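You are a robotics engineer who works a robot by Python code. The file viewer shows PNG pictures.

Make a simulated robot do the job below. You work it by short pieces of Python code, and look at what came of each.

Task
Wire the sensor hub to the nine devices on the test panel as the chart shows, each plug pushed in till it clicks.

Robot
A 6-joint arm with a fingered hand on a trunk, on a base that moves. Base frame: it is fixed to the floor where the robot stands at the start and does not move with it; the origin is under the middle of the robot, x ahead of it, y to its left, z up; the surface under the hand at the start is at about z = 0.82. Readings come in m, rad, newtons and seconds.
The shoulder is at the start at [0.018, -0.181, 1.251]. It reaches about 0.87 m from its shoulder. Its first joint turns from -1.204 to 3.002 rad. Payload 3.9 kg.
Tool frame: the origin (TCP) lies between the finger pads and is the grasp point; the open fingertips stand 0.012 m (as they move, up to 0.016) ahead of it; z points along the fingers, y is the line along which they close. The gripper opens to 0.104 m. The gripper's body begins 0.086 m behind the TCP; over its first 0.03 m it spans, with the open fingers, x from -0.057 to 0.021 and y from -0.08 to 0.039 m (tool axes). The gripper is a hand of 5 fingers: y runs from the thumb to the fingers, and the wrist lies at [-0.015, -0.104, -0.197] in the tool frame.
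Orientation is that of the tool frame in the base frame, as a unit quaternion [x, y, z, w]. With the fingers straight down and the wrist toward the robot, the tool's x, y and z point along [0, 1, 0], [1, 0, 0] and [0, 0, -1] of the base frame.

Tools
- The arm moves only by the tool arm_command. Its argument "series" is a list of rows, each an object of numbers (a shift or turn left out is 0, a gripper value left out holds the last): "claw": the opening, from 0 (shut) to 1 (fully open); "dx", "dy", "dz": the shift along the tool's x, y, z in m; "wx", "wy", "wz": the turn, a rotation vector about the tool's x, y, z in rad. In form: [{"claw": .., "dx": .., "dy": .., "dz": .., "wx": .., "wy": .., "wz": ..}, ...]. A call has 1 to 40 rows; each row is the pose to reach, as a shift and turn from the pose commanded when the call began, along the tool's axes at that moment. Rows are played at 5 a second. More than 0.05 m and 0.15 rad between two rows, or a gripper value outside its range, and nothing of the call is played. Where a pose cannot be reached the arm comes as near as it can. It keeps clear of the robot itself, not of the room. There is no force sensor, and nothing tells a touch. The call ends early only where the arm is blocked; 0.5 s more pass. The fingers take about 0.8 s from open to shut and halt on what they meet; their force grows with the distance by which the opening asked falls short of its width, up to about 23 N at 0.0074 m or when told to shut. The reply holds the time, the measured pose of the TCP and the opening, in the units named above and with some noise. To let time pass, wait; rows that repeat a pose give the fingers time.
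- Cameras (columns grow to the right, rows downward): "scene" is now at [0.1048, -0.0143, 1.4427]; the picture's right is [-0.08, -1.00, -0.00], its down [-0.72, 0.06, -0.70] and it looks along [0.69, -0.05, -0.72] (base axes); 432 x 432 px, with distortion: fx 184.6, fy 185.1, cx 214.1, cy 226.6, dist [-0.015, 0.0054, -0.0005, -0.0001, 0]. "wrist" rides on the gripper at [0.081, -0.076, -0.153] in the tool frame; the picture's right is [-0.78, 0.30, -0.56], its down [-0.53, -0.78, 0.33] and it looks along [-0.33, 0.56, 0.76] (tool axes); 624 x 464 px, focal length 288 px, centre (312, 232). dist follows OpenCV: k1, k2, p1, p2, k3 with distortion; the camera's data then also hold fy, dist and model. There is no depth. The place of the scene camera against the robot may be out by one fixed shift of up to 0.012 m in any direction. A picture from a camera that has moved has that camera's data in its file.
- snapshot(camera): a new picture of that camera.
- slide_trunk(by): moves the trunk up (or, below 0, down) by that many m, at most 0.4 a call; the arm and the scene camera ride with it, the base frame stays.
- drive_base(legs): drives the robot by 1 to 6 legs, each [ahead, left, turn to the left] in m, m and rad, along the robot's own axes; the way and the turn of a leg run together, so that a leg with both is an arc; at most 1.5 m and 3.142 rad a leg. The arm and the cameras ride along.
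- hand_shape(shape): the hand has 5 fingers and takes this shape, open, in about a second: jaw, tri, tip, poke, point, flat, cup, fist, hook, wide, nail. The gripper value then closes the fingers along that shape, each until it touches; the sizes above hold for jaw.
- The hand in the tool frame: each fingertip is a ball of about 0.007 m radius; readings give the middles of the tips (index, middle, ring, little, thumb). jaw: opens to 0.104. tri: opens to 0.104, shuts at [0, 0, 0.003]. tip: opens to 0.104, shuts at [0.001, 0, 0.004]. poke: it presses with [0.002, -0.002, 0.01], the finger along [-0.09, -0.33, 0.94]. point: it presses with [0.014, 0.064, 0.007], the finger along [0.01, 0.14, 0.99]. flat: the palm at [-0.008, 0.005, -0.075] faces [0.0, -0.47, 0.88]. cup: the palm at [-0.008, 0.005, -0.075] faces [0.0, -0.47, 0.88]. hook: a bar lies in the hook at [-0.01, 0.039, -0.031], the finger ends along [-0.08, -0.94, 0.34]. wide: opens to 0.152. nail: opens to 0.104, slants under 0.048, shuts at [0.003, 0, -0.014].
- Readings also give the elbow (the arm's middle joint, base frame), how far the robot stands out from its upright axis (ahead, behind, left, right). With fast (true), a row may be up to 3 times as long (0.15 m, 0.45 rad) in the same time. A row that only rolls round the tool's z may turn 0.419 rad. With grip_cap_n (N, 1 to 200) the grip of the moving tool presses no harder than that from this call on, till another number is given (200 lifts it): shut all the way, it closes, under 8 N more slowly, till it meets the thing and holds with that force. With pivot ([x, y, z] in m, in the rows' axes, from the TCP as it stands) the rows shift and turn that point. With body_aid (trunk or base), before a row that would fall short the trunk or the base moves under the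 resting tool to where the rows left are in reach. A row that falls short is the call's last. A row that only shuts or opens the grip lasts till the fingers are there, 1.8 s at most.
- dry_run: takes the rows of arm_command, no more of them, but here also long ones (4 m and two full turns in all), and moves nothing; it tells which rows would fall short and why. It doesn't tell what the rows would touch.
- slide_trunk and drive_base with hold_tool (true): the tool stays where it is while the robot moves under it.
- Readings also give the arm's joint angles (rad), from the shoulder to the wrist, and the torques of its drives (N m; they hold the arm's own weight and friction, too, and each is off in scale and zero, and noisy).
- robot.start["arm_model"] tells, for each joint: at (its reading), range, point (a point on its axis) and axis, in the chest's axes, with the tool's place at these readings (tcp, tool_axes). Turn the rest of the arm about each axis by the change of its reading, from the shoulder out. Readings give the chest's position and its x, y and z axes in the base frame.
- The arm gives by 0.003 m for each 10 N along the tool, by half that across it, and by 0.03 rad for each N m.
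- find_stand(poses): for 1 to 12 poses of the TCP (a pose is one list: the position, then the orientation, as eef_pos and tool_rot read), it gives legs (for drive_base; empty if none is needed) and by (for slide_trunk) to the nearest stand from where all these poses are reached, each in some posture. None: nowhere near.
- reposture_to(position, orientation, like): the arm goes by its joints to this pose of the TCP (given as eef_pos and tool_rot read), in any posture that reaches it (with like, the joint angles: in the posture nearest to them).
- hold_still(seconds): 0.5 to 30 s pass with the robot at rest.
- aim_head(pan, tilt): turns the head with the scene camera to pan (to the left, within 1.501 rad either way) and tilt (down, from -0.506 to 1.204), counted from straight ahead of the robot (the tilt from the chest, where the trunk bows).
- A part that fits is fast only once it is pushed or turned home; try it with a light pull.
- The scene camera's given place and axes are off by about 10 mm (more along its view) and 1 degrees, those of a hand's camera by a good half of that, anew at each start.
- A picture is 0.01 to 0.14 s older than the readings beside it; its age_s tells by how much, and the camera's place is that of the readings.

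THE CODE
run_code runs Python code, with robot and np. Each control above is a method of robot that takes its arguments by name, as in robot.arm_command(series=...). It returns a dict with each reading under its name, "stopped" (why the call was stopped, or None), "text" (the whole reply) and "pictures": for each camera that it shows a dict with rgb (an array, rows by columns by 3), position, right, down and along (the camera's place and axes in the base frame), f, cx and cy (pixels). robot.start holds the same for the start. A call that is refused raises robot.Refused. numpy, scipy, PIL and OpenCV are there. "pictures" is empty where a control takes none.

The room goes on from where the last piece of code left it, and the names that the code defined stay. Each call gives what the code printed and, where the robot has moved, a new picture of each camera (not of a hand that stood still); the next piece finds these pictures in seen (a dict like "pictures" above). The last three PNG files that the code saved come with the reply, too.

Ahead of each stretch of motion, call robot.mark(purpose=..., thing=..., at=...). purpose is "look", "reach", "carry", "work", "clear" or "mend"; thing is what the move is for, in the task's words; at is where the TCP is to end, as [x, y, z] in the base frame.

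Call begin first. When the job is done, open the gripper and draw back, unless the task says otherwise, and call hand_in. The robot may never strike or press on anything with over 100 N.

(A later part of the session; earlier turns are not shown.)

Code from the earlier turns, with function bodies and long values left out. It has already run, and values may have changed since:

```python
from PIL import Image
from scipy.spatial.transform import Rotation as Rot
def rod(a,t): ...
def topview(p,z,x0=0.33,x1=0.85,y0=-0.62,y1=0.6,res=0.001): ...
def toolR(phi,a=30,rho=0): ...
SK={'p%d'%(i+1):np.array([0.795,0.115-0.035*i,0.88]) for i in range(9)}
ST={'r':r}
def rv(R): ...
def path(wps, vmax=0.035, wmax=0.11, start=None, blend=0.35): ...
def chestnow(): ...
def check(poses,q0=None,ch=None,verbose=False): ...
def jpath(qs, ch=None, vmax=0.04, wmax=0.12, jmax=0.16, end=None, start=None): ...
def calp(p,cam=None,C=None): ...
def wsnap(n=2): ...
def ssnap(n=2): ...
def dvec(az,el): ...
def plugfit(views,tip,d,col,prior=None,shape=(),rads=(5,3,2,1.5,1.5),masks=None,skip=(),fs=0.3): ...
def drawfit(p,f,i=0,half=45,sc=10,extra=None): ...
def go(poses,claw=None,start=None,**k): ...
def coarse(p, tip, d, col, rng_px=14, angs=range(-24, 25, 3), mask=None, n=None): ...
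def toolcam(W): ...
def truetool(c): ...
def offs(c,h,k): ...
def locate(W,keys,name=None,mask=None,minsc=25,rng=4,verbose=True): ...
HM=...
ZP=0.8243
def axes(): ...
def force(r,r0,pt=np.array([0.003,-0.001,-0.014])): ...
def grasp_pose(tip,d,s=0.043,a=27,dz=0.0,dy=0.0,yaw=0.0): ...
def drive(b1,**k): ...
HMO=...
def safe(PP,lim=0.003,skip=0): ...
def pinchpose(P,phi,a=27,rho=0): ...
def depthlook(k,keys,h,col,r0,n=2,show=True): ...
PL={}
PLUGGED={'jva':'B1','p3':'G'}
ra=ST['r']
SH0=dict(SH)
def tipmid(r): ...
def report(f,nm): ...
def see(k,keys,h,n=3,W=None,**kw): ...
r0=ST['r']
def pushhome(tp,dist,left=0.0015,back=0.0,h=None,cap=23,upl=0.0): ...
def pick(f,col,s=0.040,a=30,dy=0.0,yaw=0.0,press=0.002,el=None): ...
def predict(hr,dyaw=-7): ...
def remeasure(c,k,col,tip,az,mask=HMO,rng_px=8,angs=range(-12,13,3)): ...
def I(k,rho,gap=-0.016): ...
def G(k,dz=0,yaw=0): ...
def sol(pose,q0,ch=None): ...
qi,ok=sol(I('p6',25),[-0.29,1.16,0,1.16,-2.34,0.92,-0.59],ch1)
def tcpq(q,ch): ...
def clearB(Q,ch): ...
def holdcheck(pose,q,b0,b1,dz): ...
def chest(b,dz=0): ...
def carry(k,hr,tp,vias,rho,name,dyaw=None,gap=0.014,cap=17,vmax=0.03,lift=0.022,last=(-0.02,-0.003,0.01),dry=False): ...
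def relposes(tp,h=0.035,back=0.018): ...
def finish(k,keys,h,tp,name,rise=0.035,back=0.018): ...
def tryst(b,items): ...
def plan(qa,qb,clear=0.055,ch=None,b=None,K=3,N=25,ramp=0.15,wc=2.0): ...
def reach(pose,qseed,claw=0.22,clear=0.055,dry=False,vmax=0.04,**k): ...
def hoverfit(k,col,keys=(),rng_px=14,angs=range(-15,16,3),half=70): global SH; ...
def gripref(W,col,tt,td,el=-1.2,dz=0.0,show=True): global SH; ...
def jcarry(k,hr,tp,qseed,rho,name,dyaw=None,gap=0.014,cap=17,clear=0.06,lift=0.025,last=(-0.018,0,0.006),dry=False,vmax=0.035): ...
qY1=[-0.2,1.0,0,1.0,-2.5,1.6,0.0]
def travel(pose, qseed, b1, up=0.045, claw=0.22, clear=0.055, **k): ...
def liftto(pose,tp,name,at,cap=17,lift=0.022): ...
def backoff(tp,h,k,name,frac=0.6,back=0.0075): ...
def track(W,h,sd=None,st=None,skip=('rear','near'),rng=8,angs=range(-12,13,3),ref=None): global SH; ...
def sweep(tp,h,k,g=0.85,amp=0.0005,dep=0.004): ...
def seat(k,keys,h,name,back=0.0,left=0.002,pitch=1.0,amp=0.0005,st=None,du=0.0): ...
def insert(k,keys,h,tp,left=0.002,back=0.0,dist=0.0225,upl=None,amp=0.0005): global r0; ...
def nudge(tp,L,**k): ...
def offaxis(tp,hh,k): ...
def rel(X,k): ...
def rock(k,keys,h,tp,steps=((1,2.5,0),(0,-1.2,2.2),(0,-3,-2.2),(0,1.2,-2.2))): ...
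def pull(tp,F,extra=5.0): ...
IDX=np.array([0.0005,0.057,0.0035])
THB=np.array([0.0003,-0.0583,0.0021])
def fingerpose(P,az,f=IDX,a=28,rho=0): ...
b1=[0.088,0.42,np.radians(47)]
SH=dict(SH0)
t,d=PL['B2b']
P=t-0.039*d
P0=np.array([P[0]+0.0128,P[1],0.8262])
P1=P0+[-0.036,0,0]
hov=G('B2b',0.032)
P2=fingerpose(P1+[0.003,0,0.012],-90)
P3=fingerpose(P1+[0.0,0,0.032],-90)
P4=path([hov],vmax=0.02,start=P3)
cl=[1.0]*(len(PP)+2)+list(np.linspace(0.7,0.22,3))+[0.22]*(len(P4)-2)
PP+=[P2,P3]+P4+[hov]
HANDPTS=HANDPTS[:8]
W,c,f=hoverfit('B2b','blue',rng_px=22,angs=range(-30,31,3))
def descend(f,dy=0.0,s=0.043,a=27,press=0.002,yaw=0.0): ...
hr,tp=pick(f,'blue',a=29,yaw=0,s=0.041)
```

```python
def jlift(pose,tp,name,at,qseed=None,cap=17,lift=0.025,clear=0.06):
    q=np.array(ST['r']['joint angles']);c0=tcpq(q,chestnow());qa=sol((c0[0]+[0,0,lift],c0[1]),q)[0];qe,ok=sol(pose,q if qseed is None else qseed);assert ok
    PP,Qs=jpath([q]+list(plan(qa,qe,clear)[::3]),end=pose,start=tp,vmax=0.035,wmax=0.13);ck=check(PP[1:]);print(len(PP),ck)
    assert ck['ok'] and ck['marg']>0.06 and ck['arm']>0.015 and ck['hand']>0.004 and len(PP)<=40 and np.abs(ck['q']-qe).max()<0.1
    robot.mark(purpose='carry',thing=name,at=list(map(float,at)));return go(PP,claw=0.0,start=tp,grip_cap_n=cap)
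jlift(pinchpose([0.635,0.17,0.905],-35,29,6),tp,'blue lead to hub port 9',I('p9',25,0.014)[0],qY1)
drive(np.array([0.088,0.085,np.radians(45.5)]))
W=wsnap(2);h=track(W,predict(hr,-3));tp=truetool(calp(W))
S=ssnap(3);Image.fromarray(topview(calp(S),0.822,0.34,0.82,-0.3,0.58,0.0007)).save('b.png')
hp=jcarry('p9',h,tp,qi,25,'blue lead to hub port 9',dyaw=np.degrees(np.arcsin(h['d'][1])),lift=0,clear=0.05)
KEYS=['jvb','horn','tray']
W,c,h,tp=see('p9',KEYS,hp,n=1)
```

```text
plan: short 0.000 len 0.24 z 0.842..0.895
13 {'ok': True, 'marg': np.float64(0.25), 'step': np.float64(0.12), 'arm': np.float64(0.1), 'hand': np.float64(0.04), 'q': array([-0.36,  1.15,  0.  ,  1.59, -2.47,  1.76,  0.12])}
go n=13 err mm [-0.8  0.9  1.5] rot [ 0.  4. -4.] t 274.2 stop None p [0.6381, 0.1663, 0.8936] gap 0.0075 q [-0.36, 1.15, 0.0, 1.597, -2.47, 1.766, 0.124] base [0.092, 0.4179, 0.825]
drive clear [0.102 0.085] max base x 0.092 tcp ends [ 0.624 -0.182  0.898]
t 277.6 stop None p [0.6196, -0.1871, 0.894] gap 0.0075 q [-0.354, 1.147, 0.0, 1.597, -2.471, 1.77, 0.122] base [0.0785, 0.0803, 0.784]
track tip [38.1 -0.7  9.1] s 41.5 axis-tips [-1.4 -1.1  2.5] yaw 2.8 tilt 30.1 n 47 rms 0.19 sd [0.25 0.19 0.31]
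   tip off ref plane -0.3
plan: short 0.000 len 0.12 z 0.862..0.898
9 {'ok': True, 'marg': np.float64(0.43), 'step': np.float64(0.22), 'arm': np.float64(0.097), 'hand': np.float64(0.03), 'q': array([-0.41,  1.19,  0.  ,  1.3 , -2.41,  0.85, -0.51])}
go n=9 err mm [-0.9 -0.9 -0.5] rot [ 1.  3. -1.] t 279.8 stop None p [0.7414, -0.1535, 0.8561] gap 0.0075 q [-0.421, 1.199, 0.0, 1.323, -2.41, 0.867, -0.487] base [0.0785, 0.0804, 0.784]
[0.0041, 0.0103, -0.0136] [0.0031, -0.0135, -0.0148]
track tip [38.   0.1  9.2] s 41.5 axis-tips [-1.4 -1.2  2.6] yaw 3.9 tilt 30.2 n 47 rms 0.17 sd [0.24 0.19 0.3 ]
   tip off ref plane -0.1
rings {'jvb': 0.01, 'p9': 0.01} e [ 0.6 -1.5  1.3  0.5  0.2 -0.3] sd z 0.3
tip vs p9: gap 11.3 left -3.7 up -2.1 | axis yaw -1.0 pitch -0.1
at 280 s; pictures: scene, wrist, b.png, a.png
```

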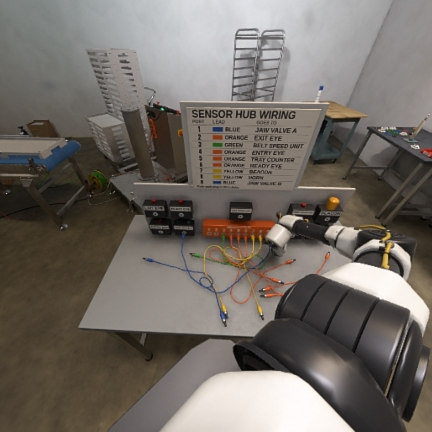

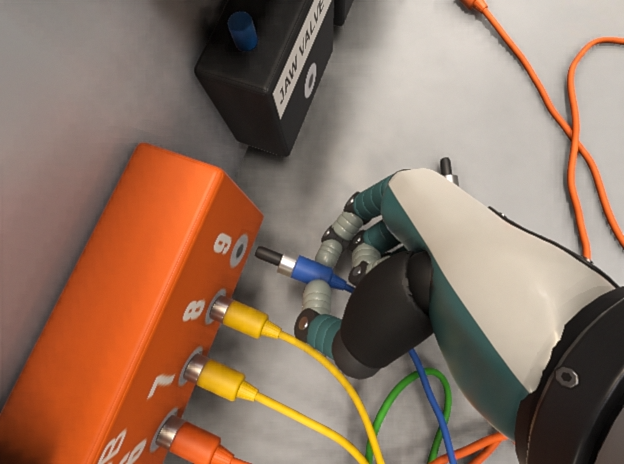

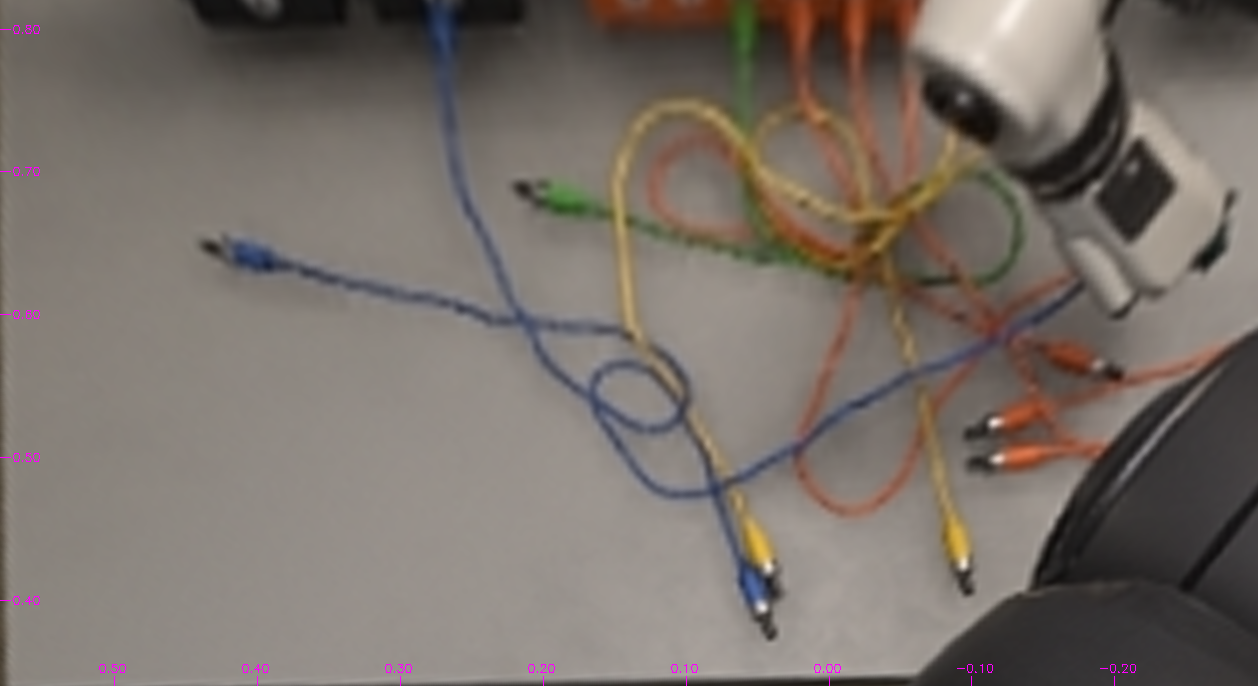

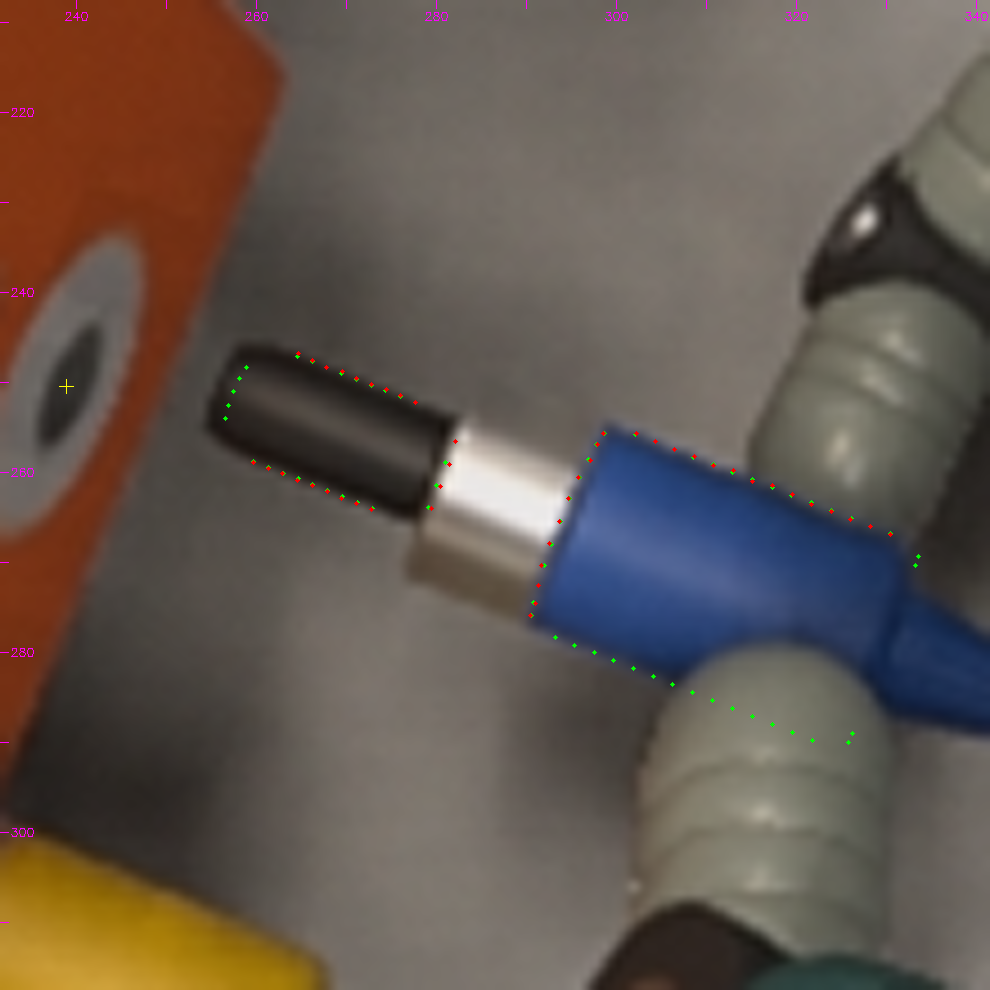

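```python
def track(W,h,sd=None,st=None,skip=('rear','near'),rng=8,angs=range(-12,13,3),ref=None):
    # free tilt first; the grasp reference is only trusted where the picture agrees with it
    global SH;ref=ref or hr;SH=dict(ref['sh']);col=ref['col'];c=toolcam(W);rt,rd_=ref['tip'],ref['d'];nn=np.array([-rd_[2],0,rd_[0]])/np.hypot(rd_[0],rd_[2])
    t,dd,sc=coarse(c,h['tip'],h['d'],col,rng_px=rng,angs=angs,n=nn)
    pri=lambda w,s_:(lambda t,d:[((t-0.04*d)-(rt-0.04*rd_))@nn/(0.0004*w),(t-rt)@nn/s_])
    g=plugfit([c],t,dd,col,prior=pri(0.3,0.002),rads=(3,2.5),masks=[HM],skip=skip)
    g=plugfit([c],g['tip'],g['d'],col,prior=pri(1,0.01),rads=(2,1.5,1.5),masks=[HM],skip=skip);off=(g['tip']-rt)@nn;nt=sum(x[0]=='tip' for x in g['D'][0][0])
    f=g if (abs(off)>0.0026 and st is None) else plugfit([c],g['tip'],g['d'],col,prior=pri(1,st or 0.0004),rads=(1.5,1.5),masks=[HM],skip=skip)
    f['cW']=c;f['mid']=f['tip']-0.038*f['d'];f['fm']=tipmid(W['rd']);f['col']=col;f['off']=off;report(f,'track');print('   tip off ref plane: free %.1f used %.1f (tip edges %d)'%(off*1e3,(f['tip']-rt)@nn*1e3,nt));return f
W,c,h,tp=see('p9',KEYS,hp,n=3)
for sk in[('rear','near'),('near',),()]:
    SH=dict(SH0);g=plugfit([h['cW']],h['tip'],h['d'],'blue',prior=lambda t,d:[(d-h['d'])@d/1],rads=(2,1.5,1.5),masks=[HM],skip=sk);g['fm']=h['fm'];report(g,'free');offs(c,g,'p9')
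```

```text
track tip [40.5 -2.   5.7] s 41.8 axis-tips [-1.3 -1.1  2.9] yaw 0.9 tilt 24.1 n 52 rms 0.18 sd [0.13 0.16 0.3 ]
   tip off ref plane: free -4.4 used -4.4 (tip edges 5)
rings {'jvb': 0.01, 'p9': 0.01} e [ 0.6 -1.5  1.3  0.4  0.2 -0.3] sd z 0.3
tip vs p9: gap 11.1 left -3.6 up 2.7 | axis yaw -0.9 pitch 6.7
free tip [40.5 -2.1  5.4] s 41.7 axis-tips [-1.1 -1.3  2.4] yaw 1.1 tilt 24.2 n 52 rms 0.18 sd [0.15 0.29 0.58]
tip vs p9: gap 11.2 left -3.6 up 3.0 | axis yaw -1.0 pitch 6.5
free tip [40.4 -1.8  6. ] s 41.8 axis-tips [-1.5 -0.7  3.5] yaw 0.6 tilt 23.5 n 53 rms 0.18 sd [0.14 0.25 0.49]
tip vs p9: gap 11.0 left -3.6 up 2.3 | axis yaw -0.8 pitch 7.4
free tip [40.3 -1.6  6.5] s 41.9 axis-tips [-1.8 -0.2  4.4] yaw 0.2 tilt 23.0 n 59 rms 0.17 sd [0.13 0.2  0.38]
tip vs p9: gap 10.8 left -3.6 up 1.8 | axis yaw -0.7 pitch 8.0
at 280 s; pictures: a.png
```

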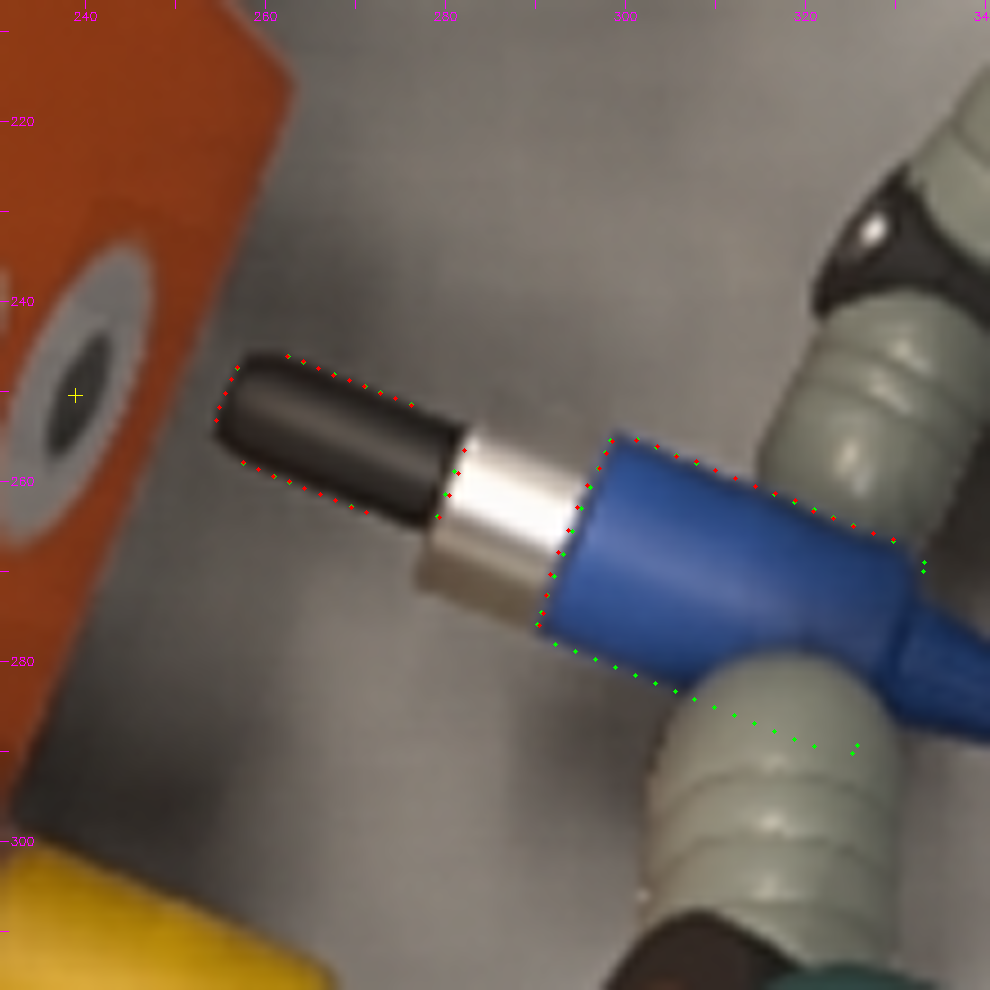

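```python
def insert(k,keys,h,tp,left=0.002,back=0.0,dist=0.0225,upl=None,amp=0.0005):
    global r0;r0=ST['r'];pit=(tp[1]@h['d'])[2];upl=float(np.clip(0.001+0.8*0.033*pit,-0.002,0.003)) if upl is None else upl
    yw=np.degrees(np.arcsin(h['d'][1]));left=float(np.clip(0.0032+0.00022*yw,0.0015,0.0042)) if left is None else left
    sweep(tp,h,k,amp=amp,dep=0.005);W,c,hh,tp,dep=depthlook(k,keys,h,h['col'],r0)
    F=force(ST['r'],r0)[0];dy=abs(hh['d'][1]-h['d'][1])
    if dep<0.0026 or F[0]>4.0 or dy>0.075: print('NOT IN');return W,c,hh,tp,dep
    print('left %.1f up %.1f'%(left*1e3,upl*1e3));pushhome(tp,dist+0.004-dep,left=left,back=back,upl=upl)
    if back: h['d']=rod(np.array([0,1.,0]),np.radians(-back))@h['d'];h['tip']=h['mid']+0.038*h['d']
    W,c,hh,tp,dep=depthlook(k,keys,h,h['col'],r0);offaxis(tp,hh,k);return W,c,hh,tp,dep
def pushhome(tp,dist,left=0.0015,back=0.0,h=None,cap=23,upl=0.0):
    n,e1,up=axes();p0,R0=tp;xs=[0.002,0.004]+list(np.linspace(0.004,dist,int(np.ceil((dist-0.004)/0.003))+1)[1:])+[dist];pv=tipmid(ST['r'])+[-0.002,0,0.003];PP=[]
    for i,x in enumerate(xs):
        R=R0@rod(np.array([0,1.,0]),np.radians(back)*min(1,(i+1)/3));a=np.clip((x-0.003)/(dist-0.009),0,1);b=np.clip(x/0.009,0,1)
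        PP.append((p0+R0@pv-R@pv+x*n+a*left*e1+b*upl*up,R))
    print('clear at seat',check([(PP[-1][0]-(dist-0.016)*n,PP[-1][1])])['hand'])
    r=go(PP,claw=0.0,start=tp,grip_cap_n=cap);print('  tips',r['fingertips'][0],r['fingertips'][4]);return r
W,c,h,tp,dep=seat('p9',KEYS,h,'blue plug into hub port 9',pitch=1.5,left=None,st=0.001)
```

```text
track tip [40.2 -1.6  6.4] s 41.9 axis-tips [-1.4 -0.9  3. ] yaw 1.2 tilt 24.7 n 52 rms 0.19 sd [0.12 0.15 0.29]
   tip off ref plane: free -4.5 used -3.7 (tip edges 5)
rings {'jvb': 0.01, 'p9': 0.01} e [ 0.6 -1.5  1.3  0.4  0.2 -0.3] sd z 0.3
tip vs p9: gap 10.9 left -3.6 up 1.9 | axis yaw -0.9 pitch 6.0
min hand clear 0.031 seated 0.025
go n=4 err mm [ 0.7 -3.5 -1.5] rot [-3.  5.  3.] t 280.9 stop None p [0.7484, -0.1509, 0.8563] gap 0.0075 q [-0.333, 1.171, 0.0, 1.244, -2.321, 0.929, -0.672] base [0.0785, 0.0804, 0.784]
  tips [0.0041, 0.0103, -0.0136] [0.0031, -0.0135, -0.0148]
track tip [40.8 -2.2  5.3] s 41.9 axis-tips [-1.4 -0.8  3.2] yaw 0.3 tilt 22.9 n 52 rms 0.21 sd [0.14 0.17 0.31]
   tip off ref plane: free -5.8 used -4.9 (tip edges 5)
rings {'jvb': 0.01, 'p9': 0.01} e [ 1.2 -0.5  1.7 -0.1  0.4 -0.2] sd z 0.4
tip vs p9: gap 3.4 left 0.5 up 1.1 | axis yaw 0.3 pitch 3.4
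{'ok': True, 'marg': np.float64(0.53), 'step': np.float64(0.16), 'arm': np.float64(0.061), 'hand': np.float64(0.025), 'q': array([-0.2 ,  1.1 ,  0.  ,  1.1 , -2.33,  0.93, -0.83])}
go n=6 err mm [ 0.5 -2.6 -2.4] rot [ 3.  0. -2.] t 282.4 stop None p [0.7565, -0.1516, 0.856] gap 0.0078 q [-0.295, 1.154, 0.0, 1.208, -2.323, 0.935, -0.714] base [0.0785, 0.0804, 0.784]
  tips [0.0041, 0.0103, -0.0136] [0.0031, -0.0135, -0.0148]
depth 3.9 | slip 0.3 yaw -0.2 | tip left 0.4 up 1.7 | rms 0.29 rings 1 | F [3.6 0.5 0.1]
left 3.3 up 2.6
clear at seat 0.025
go n=10 err mm [ 7.8 -0.9  0.4] rot [ 8. -0. -8.] t 284.6 stop None p [0.771, -0.1494, 0.8572] gap 0.0093 q [-0.178, 1.1, 0.0, 1.115, -2.353, 0.97, -0.813] base [0.0783, 0.0804, 0.784]
  tips [0.0025, 0.012, -0.0136] [0.0012, -0.0117, -0.0172]
NO RINGS
depth 15.5 | slip 4.0 yaw 0.5 | tip left 0.5 up 2.3 | rms 0.29 rings 0 | F [21.6  2.3 -0.8]
pinch fwd,left,up [-24.7  -0.6   0.2] yaw -0.6
at 285 s; pictures: scene, wrist, a.png
```

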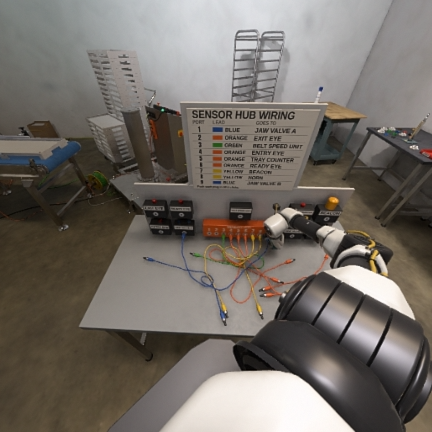

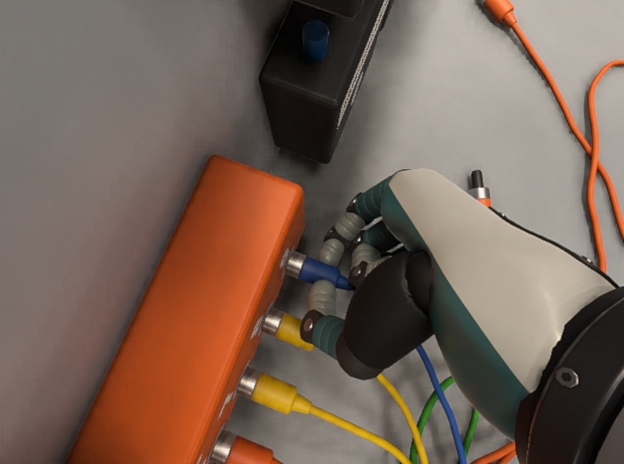

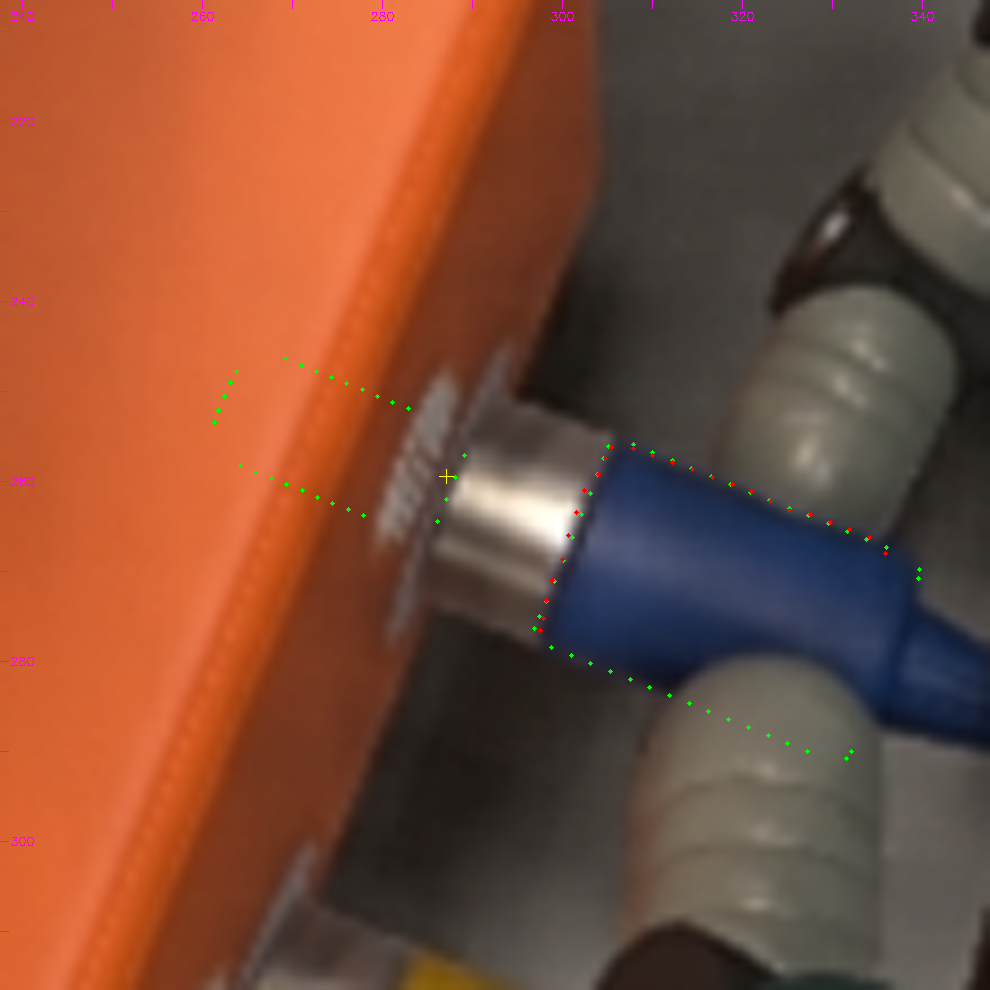

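```python
W,c,tp=finish('p9',KEYS,h,tp,'B2',0.033,0.015)
S=ssnap(4);Image.fromarray(topview(calp(S),0.822,0.33,0.82,-0.52,0.5,0.0007)).save('b.png')
```

```text
go n=3 err mm [-12.5  -4.5  -0.5] rot [-1. -5.  9.] t 286.2 stop None p [0.7687, -0.1486, 0.8572] gap 0.0081 q [-0.246, 1.138, 0.0, 1.176, -2.335, 0.949, -0.75] base [0.079, 0.0804, 0.785]
NO RINGS
depth 16.5 | slip 0.9 yaw 1.9 | tip left -0.0 up 2.8 | rms 0.29 rings 0 | F [-9.7  2.9  4.8]
go n=5 err mm [ 4.2 -3.7 -1.1] rot [ 2. -2.  0.] t 287.9 stop None p [0.7508, -0.1624, 0.8881] gap 0.0239 q [-0.494, 1.346, 0.0, 1.3, -2.162, 0.857, -0.588] base [0.0785, 0.0804, 0.784]
HELD, released
rings {'jvb': 0.0} e [ 0.3  0.2  0.1 -0.1  0.2  0.1]
at 288 s; pictures: scene, wrist, a.png, b.png
```

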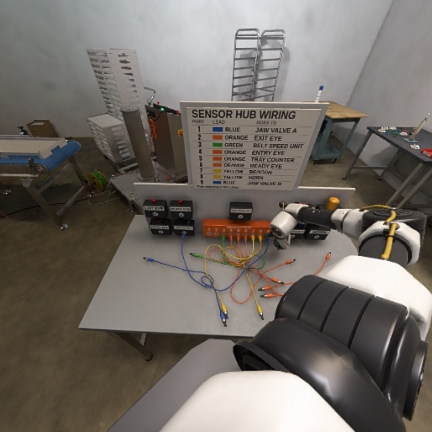

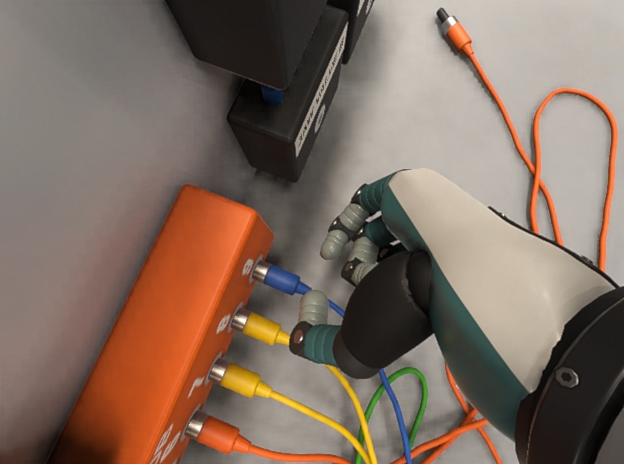

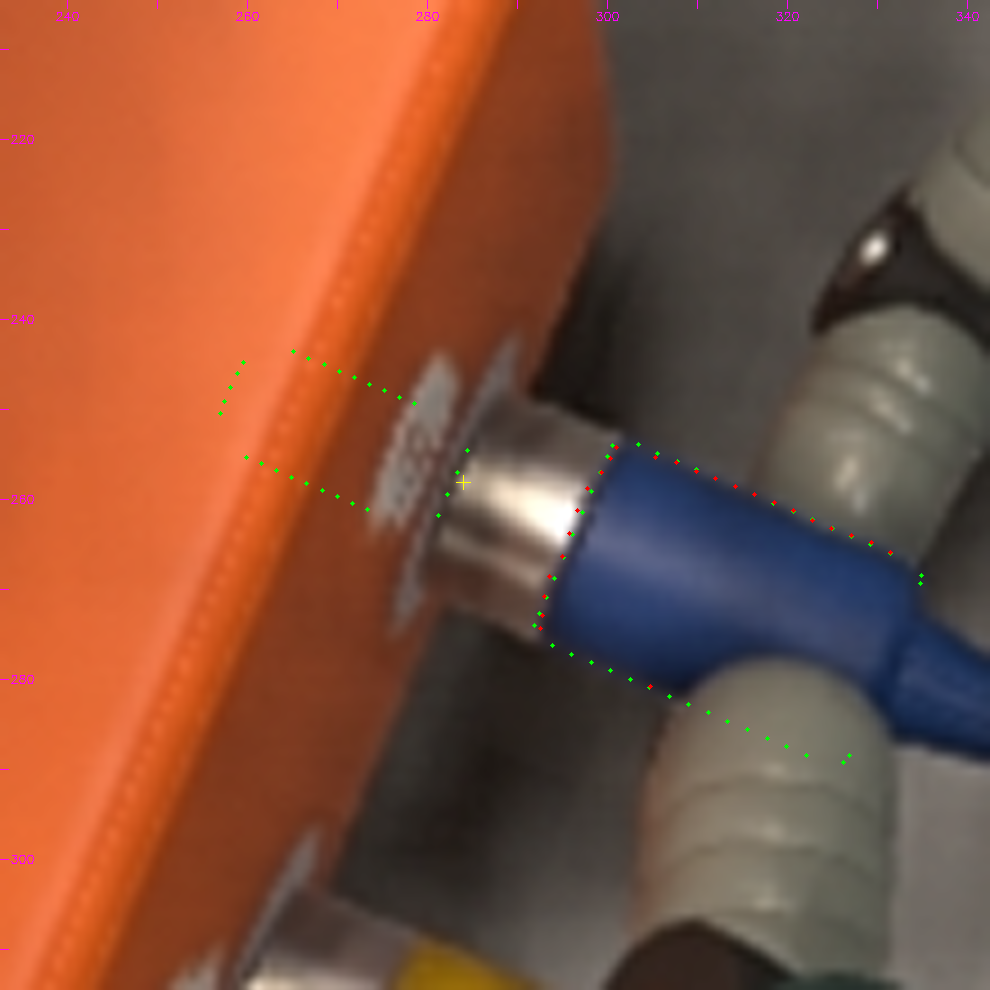

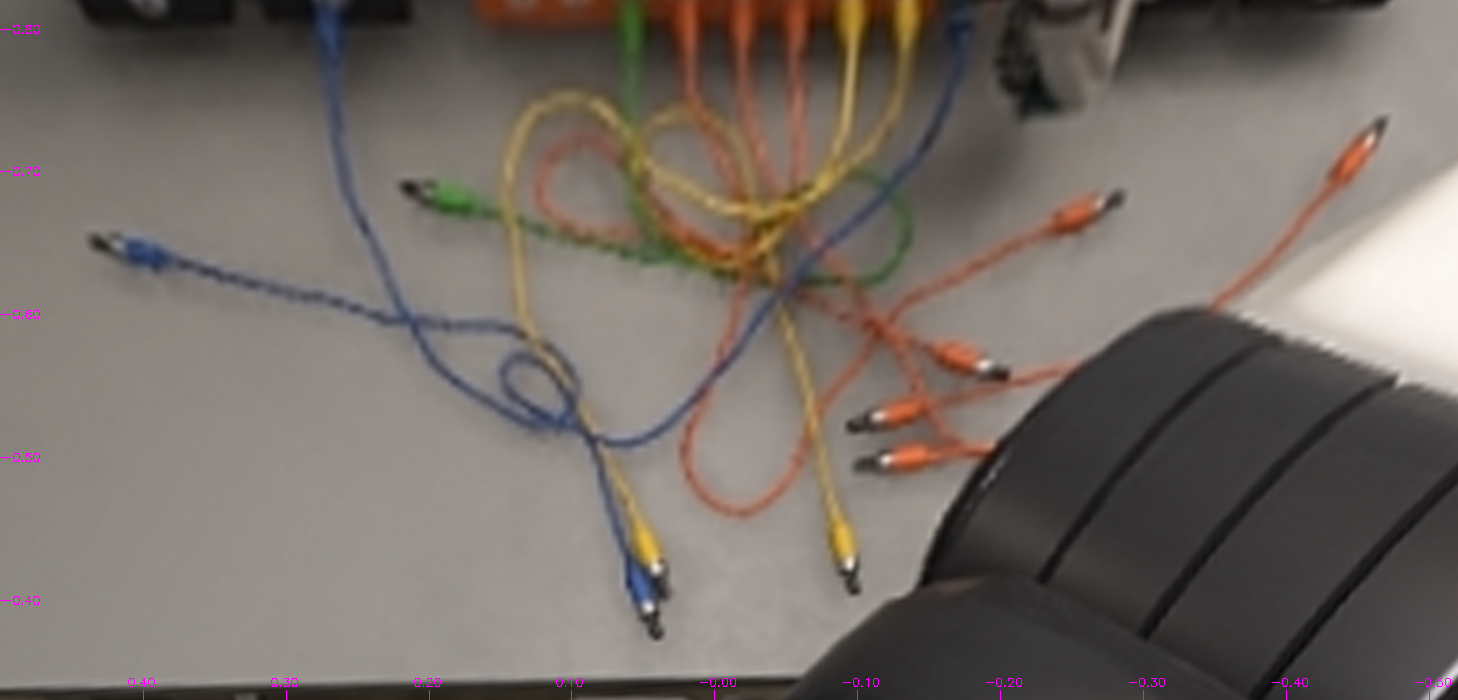

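```python
for k,t,az in[('Y1b',(0.403,0.035),-158),('B2a',(0.374,0.039),-160),('Y2b',(0.405,-0.098),-168),('OAb',(0.737,-0.468),-35),('OCb',(0.555,-0.205),-110),('Gb',(0.69,0.217),77),('B1a',(0.652,0.437),76),('OBa',(0.521,-0.094),107),('OBb',(0.495,-0.098),97)]: PL[k]=(np.array([*t,ZP]),dvec(np.radians(az),0))
SH=dict(SH0);remeasure(c,'OAb','orange',PL['OAb'][0],-35,rng_px=12)
for y_ in(0.08,0.12,0.16):
    for hd in(45,50,55,60): q=tryst([0.088,y_,np.radians(hd)],[(G('ODb',0.06,yaw=3),qY1),(G('ODb',0.03,yaw=3),qY1),(G('ODb',yaw=3),qY1)])
print(q.round(2))
for y_ in(0.48,0.52,0.56,0.6):
    for hd in(45,50,55): q=tryst([0.088,y_,np.radians(hd)],[(I('entry',20),qi),(I('entry',20,0.04),qi),(I('exit',20),qi),(I('exit',20,0.04),qi)])
```

```text
plug [ 0.7337 -0.4651  0.8242] z30 0.8242 [-38.3  -0.1] n 58 rms 0.15 sc 2776 | in tool mid [-27.9 275.6 -79.7] [0.796 0.598 0.089]
[0.088 0.08 ] 45 ok m0.14 q2 0.98 cl0.046 | ok m0.10 q2 0.91 cl0.046 | ok m0.00 q2 0.85 cl0.046
[0.088 0.08 ] 50 ok m0.23 q2 1.08 cl0.046 | ok m0.27 q2 1.00 cl0.046 | ok m0.18 q2 0.92 cl0.046
[0.088 0.08 ] 55 ok m0.35 q2 1.18 cl0.046 | ok m0.35 q2 1.08 cl0.046 | ok m0.37 q2 0.99 cl0.046
[0.088 0.08 ] 60 ok m0.49 q2 1.26 cl0.045 | ok m0.46 q2 1.14 cl0.046 | ok m0.43 q2 1.04 cl0.046
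[0.088 0.12 ] 45 ok m0.23 q2 1.04 cl0.046 | ok m0.15 q2 0.96 cl0.046 | ok m0.05 q2 0.89 cl0.046
[0.088 0.12 ] 50 ok m0.32 q2 1.13 cl0.046 | ok m0.36 q2 1.04 cl0.046 | ok m0.23 q2 0.96 cl0.046
[0.088 0.12 ] 55 ok m0.45 q2 1.22 cl0.046 | ok m0.45 q2 1.11 cl0.046 | ok m0.35 q2 1.02 cl0.046
[0.088 0.12 ] 60 ok m0.38 q2 1.28 cl0.046 | ok m0.48 q2 1.15 cl0.046 | ok m0.35 q2 1.05 cl0.046
[0.088 0.16 ] 45 ok m0.32 q2 1.08 cl0.046 | ok m0.20 q2 1.00 cl0.046 | ok m0.07 q2 0.93 cl0.046
[0.088 0.16 ] 50 ok m0.42 q2 1.17 cl0.046 | ok m0.40 q2 1.07 cl0.046 | ok m0.24 q2 0.99 cl0.046
[0.088 0.16 ] 55 ok m0.51 q2 1.23 cl0.046 | ok m0.40 q2 1.12 cl0.046 | ok m0.24 q2 1.03 cl0.046
[0.088 0.16 ] 60 ok m0.31 q2 1.28 cl0.046 | ok m0.39 q2 1.15 cl0.046 | ok m0.23 q2 1.05 cl0.046
[-0.41  1.05  0.    0.58 -2.22  1.36 -0.11]
[0.088 0.48 ] 45 NO m0.00 q2 0.82 cl0.061 | ok m0.01 q2 0.86 cl0.109 | ok m0.26 q2 1.10 cl0.096 | ok m0.34 q2 1.22 cl0.143
[0.088 0.48 ] 50 ok m0.12 q2 0.95 cl0.055 | ok m0.12 q2 0.99 cl0.103 | ok m0.48 q2 1.35 cl0.088 | NO m0.52 q2 1.72 cl0.133
[0.088 0.48 ] 55 ok m0.24 q2 1.08 cl0.050 | ok m0.24 q2 1.14 cl0.098 | NO m0.39 q2 1.80 cl0.073 | NO m0.42 q2 1.79 cl0.140
[0.088 0.52 ] 45 ok m0.10 q2 0.92 cl0.060 | ok m0.12 q2 0.98 cl0.106 | ok m0.42 q2 1.27 cl0.093 | ok m0.55 q2 1.54 cl0.137
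[0.088 0.52 ] 50 ok m0.22 q2 1.05 cl0.054 | ok m0.22 q2 1.12 cl0.101 | NO m0.41 q2 1.80 cl0.078 | NO m0.40 q2 1.82 cl0.136
[0.088 0.52 ] 55 ok m0.35 q2 1.18 cl0.049 | ok m0.32 q2 1.27 cl0.095 | NO m0.20 q2 1.92 cl0.094 | NO m0.30 q2 1.85 cl0.158
[0.088 0.56 ] 45 ok m0.20 q2 1.01 cl0.059 | ok m0.21 q2 1.09 cl0.104 | ok m0.64 q2 1.55 cl0.088 | NO m0.41 q2 1.82 cl0.133
[0.088 0.56 ] 50 ok m0.32 q2 1.14 cl0.053 | ok m0.31 q2 1.24 cl0.098 | NO m0.20 q2 1.94 cl0.084 | NO m0.27 q2 1.88 cl0.150
[0.088 0.56 ] 55 ok m0.44 q2 1.28 cl0.047 | ok m0.32 q2 1.42 cl0.093 | NO m0.08 q2 1.95 cl0.115 | NO m0.19 q2 1.88 cl0.178
[0.088 0.6  ] 45 ok m0.30 q2 1.10 cl0.058 | ok m0.30 q2 1.21 cl0.102 | NO m0.17 q2 1.98 cl0.077 | NO m0.28 q2 1.89 cl0.140
[0.088 0.6  ] 50 ok m0.42 q2 1.23 cl0.052 | ok m0.38 q2 1.37 cl0.096 | NO m0.06 q2 1.98 cl0.103 | NO m0.18 q2 1.90 cl0.167
[0.088 0.6  ] 55 ok m0.39 q2 1.38 cl0.045 | ok m0.00 q2 1.66 cl0.091 | NO m0.08 q2 1.89 cl0.130 | NO m0.16 q2 1.84 cl0.199
at 288 s; pictures: none, as the robot has not moved
```

```python
def lower(hov):
    W=wsnap(1);c=calp(W);tp=truetool(c);PP=path([hov],vmax=0.02,start=tp);safe(PP);go(PP,start=tp)
hov=G('ODb',0.032,yaw=2)
robot.mark(purpose='reach',thing='free end of the port 4 orange lead',at=hov[0].tolist())
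travel(hov,qY1,[0.085,0.095,np.radians(53)],up=0.025)
lower(hov)
W,c,f=hoverfit('ODb','orange')
```

```text
via [ 0.607 -0.346  0.87 ] [-0.29  1.14  0.    0.95 -2.3   1.69  0.06]
plan: short 0.000 len 0.24 z 0.867..0.892
12 {'ok': True, 'marg': np.float64(0.32), 'step': np.float64(0.1), 'arm': np.float64(0.058), 'hand': np.float64(0.047), 'q': array([-0.29,  1.14,  0.  ,  0.95, -2.3 ,  1.69,  0.06])}
go n=12 err mm [ 0.1 -0.8 -0.4] rot [-1. -2.  1.] t 291.3 stop None p [0.6065, -0.3448, 0.8708] gap 0.0239 q [-0.326, 1.154, 0.0, 0.984, -2.276, 1.686, 0.094] base [0.0785, 0.0804, 0.784]
drive clear [0.041 0.053] max base x 0.085 tcp ends [ 0.665 -0.251  0.874]
t 292.9 stop None p [0.668, -0.2482, 0.8693] gap 0.0239 q [-0.328, 1.155, 0.0, 0.988, -2.272, 1.684, 0.096] base [0.0898, 0.0962, 0.928]
{'ok': True, 'marg': np.float64(0.33), 'step': np.float64(0.08), 'arm': np.float64(0.044), 'hand': np.float64(0.035), 'q': array([-0.22,  1.07,  0.  ,  0.88, -2.4 ,  1.67,  0.04])}
go n=2 err mm [ 2.  -2.8  0.4] rot [-3.  2. -3.] t 293.8 stop None p [0.6628, -0.2467, 0.8463] gap 0.0239 q [-0.255, 1.08, 0.0, 0.929, -2.37, 1.679, 0.075] base [0.0898, 0.0962, 0.928]
rings {'jvb': 0.0} e [-0.   0.2 -0.1 -0.1 -0.  -0.1]
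plug [ 0.6816 -0.2819  0.8242] z30 0.8243 [-66.7  -0.2] n 50 rms 0.25 sc 2257 | in tool mid [-10.7  -4.5  18.7] [0.861 0.103 0.499]
at 294 s; pictures: scene, wrist, a.png
```

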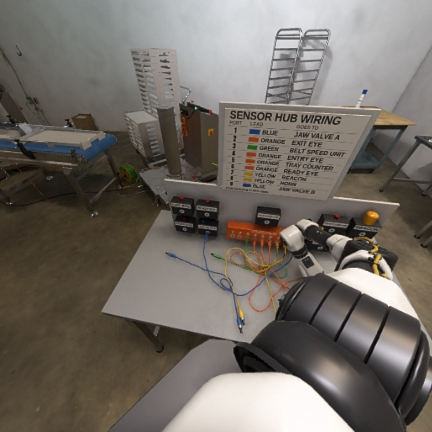

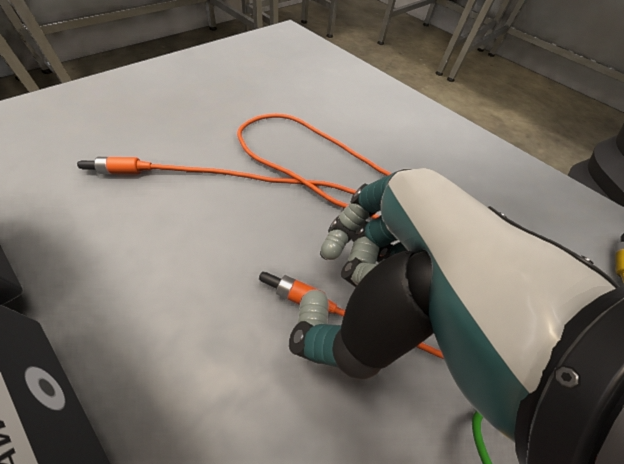

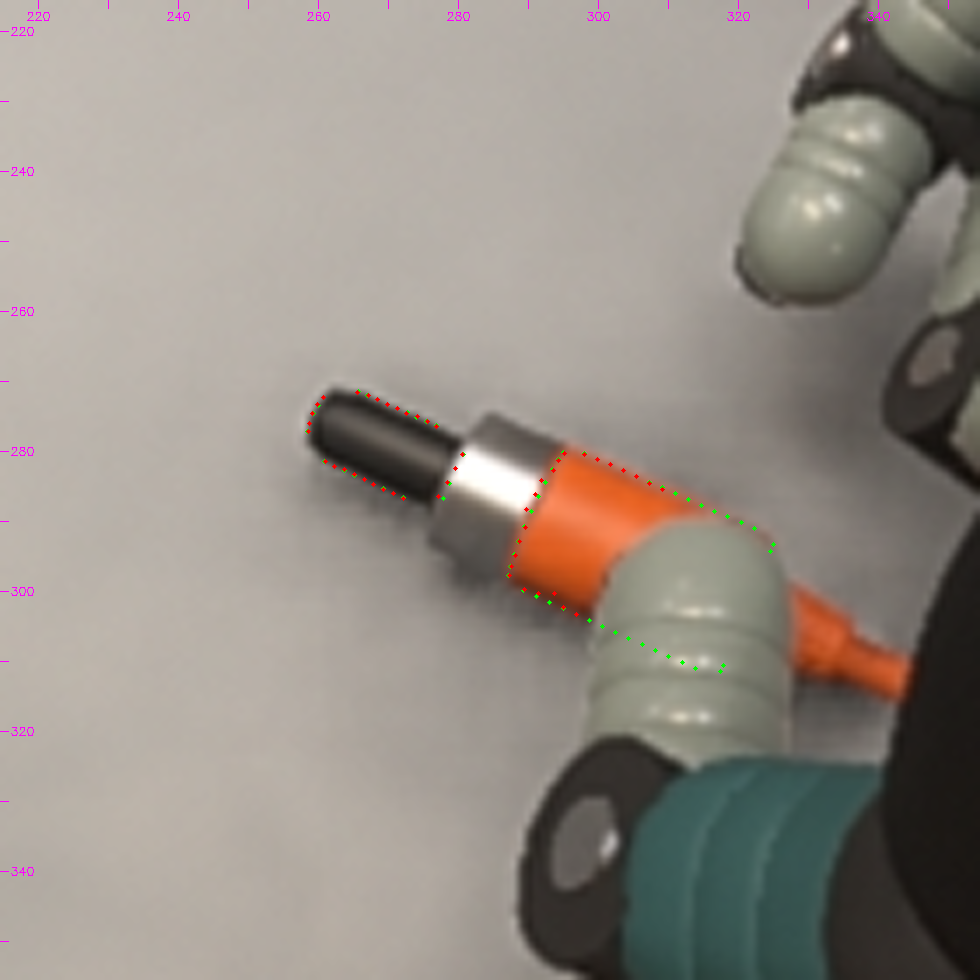

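```python
hr,tp=pick(f,'orange',a=30,yaw=0,s=0.041)
assert hr['rms']<0.35 and 0.037<(hr['tip']-hr['fm'])@hr['d']<0.046
jlift(pinchpose([0.63,-0.22,0.915],-30,30,8),tp,'orange lead from port 4 to the entry eye',I('entry',20,0.014)[0],qY1)
ra=ST['r'];drive(np.array([0.085,0.555,np.radians(50)]));print(force(ST['r'],ra))
W=wsnap(2);h=track(W,predict(hr,-2),st=0.001);tp=truetool(calp(W));Image.fromarray(drawfit(h['cW'],h,0,55,9)).save('a.png')
S=ssnap(3);Image.fromarray(topview(calp(S),0.822,0.33,0.82,-0.4,0.58,0.0007)).save('b.png')
```

```text
go n=6 err mm [-0.8 -2.2 -2.8] rot [3. 3. 2.] t 295.2 stop None p [0.6659, -0.2462, 0.8155] gap 0.0239 q [-0.016, 0.965, 0.0, 0.649, -2.555, 1.656, -0.002] base [0.0898, 0.0962, 0.928]
  tips [0.0037, 0.0188, -0.0141] [0.0028, -0.0201, -0.0148] tq [4.35, 15.95, -0.3, 1.11, 0.05, 0.41, 0.03]
  F [0.8 0.  0.1]
closed gap 0.0098 [0.0038, 0.0115, -0.014] [0.003, -0.0141, -0.0141]
in hand tip [38.5 -3.8  7.9] mid [  6.2  -4.  -12. ] yaw 0.3 tilt 31.6 n 52 rms 0.19 sd 0.75
ref tip [38.1 -2.7 10.2] s 42.1 axis-tips [-1.8 -1.3  3.2] yaw -0.1 tilt 29.9 n 52 rms 0.17 sd [0.12 0.18 0.34]
  shape {'s1': 16.32, 's2': 25.31, 'rb': 7.75, 'rp': 3.94}
Traceback (most recent call last):
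  File "code171", line 3, in <module>
    jlift(pinchpose([0.63,-0.22,0.915],-30,30,8),tp,'orange lead from port 4 to the entry eye',I('entry',20,0.014)[0],qY1)
    ~~~~~^^^^^^^^^^^^^^^^^^^^^^^^^^^^^^^^^^^^^^^^^^^^^^^^^^^^^^^^^^^^^^^^^^^^^^^^^^^^^^^^^^^^^^^^^^^^^^^^^^^^^^^^^^^^^^^^^
  File "code165", line 2, in jlift
    q=np.array(ST['r']['joint angles']);c0=tcpq(q,chestnow());qa=sol((c0[0]+[0,0,lift],c0[1]),q)[0];qe,ok=sol(pose,q if qseed is None else qseed);assert ok
                                                                                                                                                         ^^
AssertionError
at 297 s; pictures: scene, wrist, a.png
```

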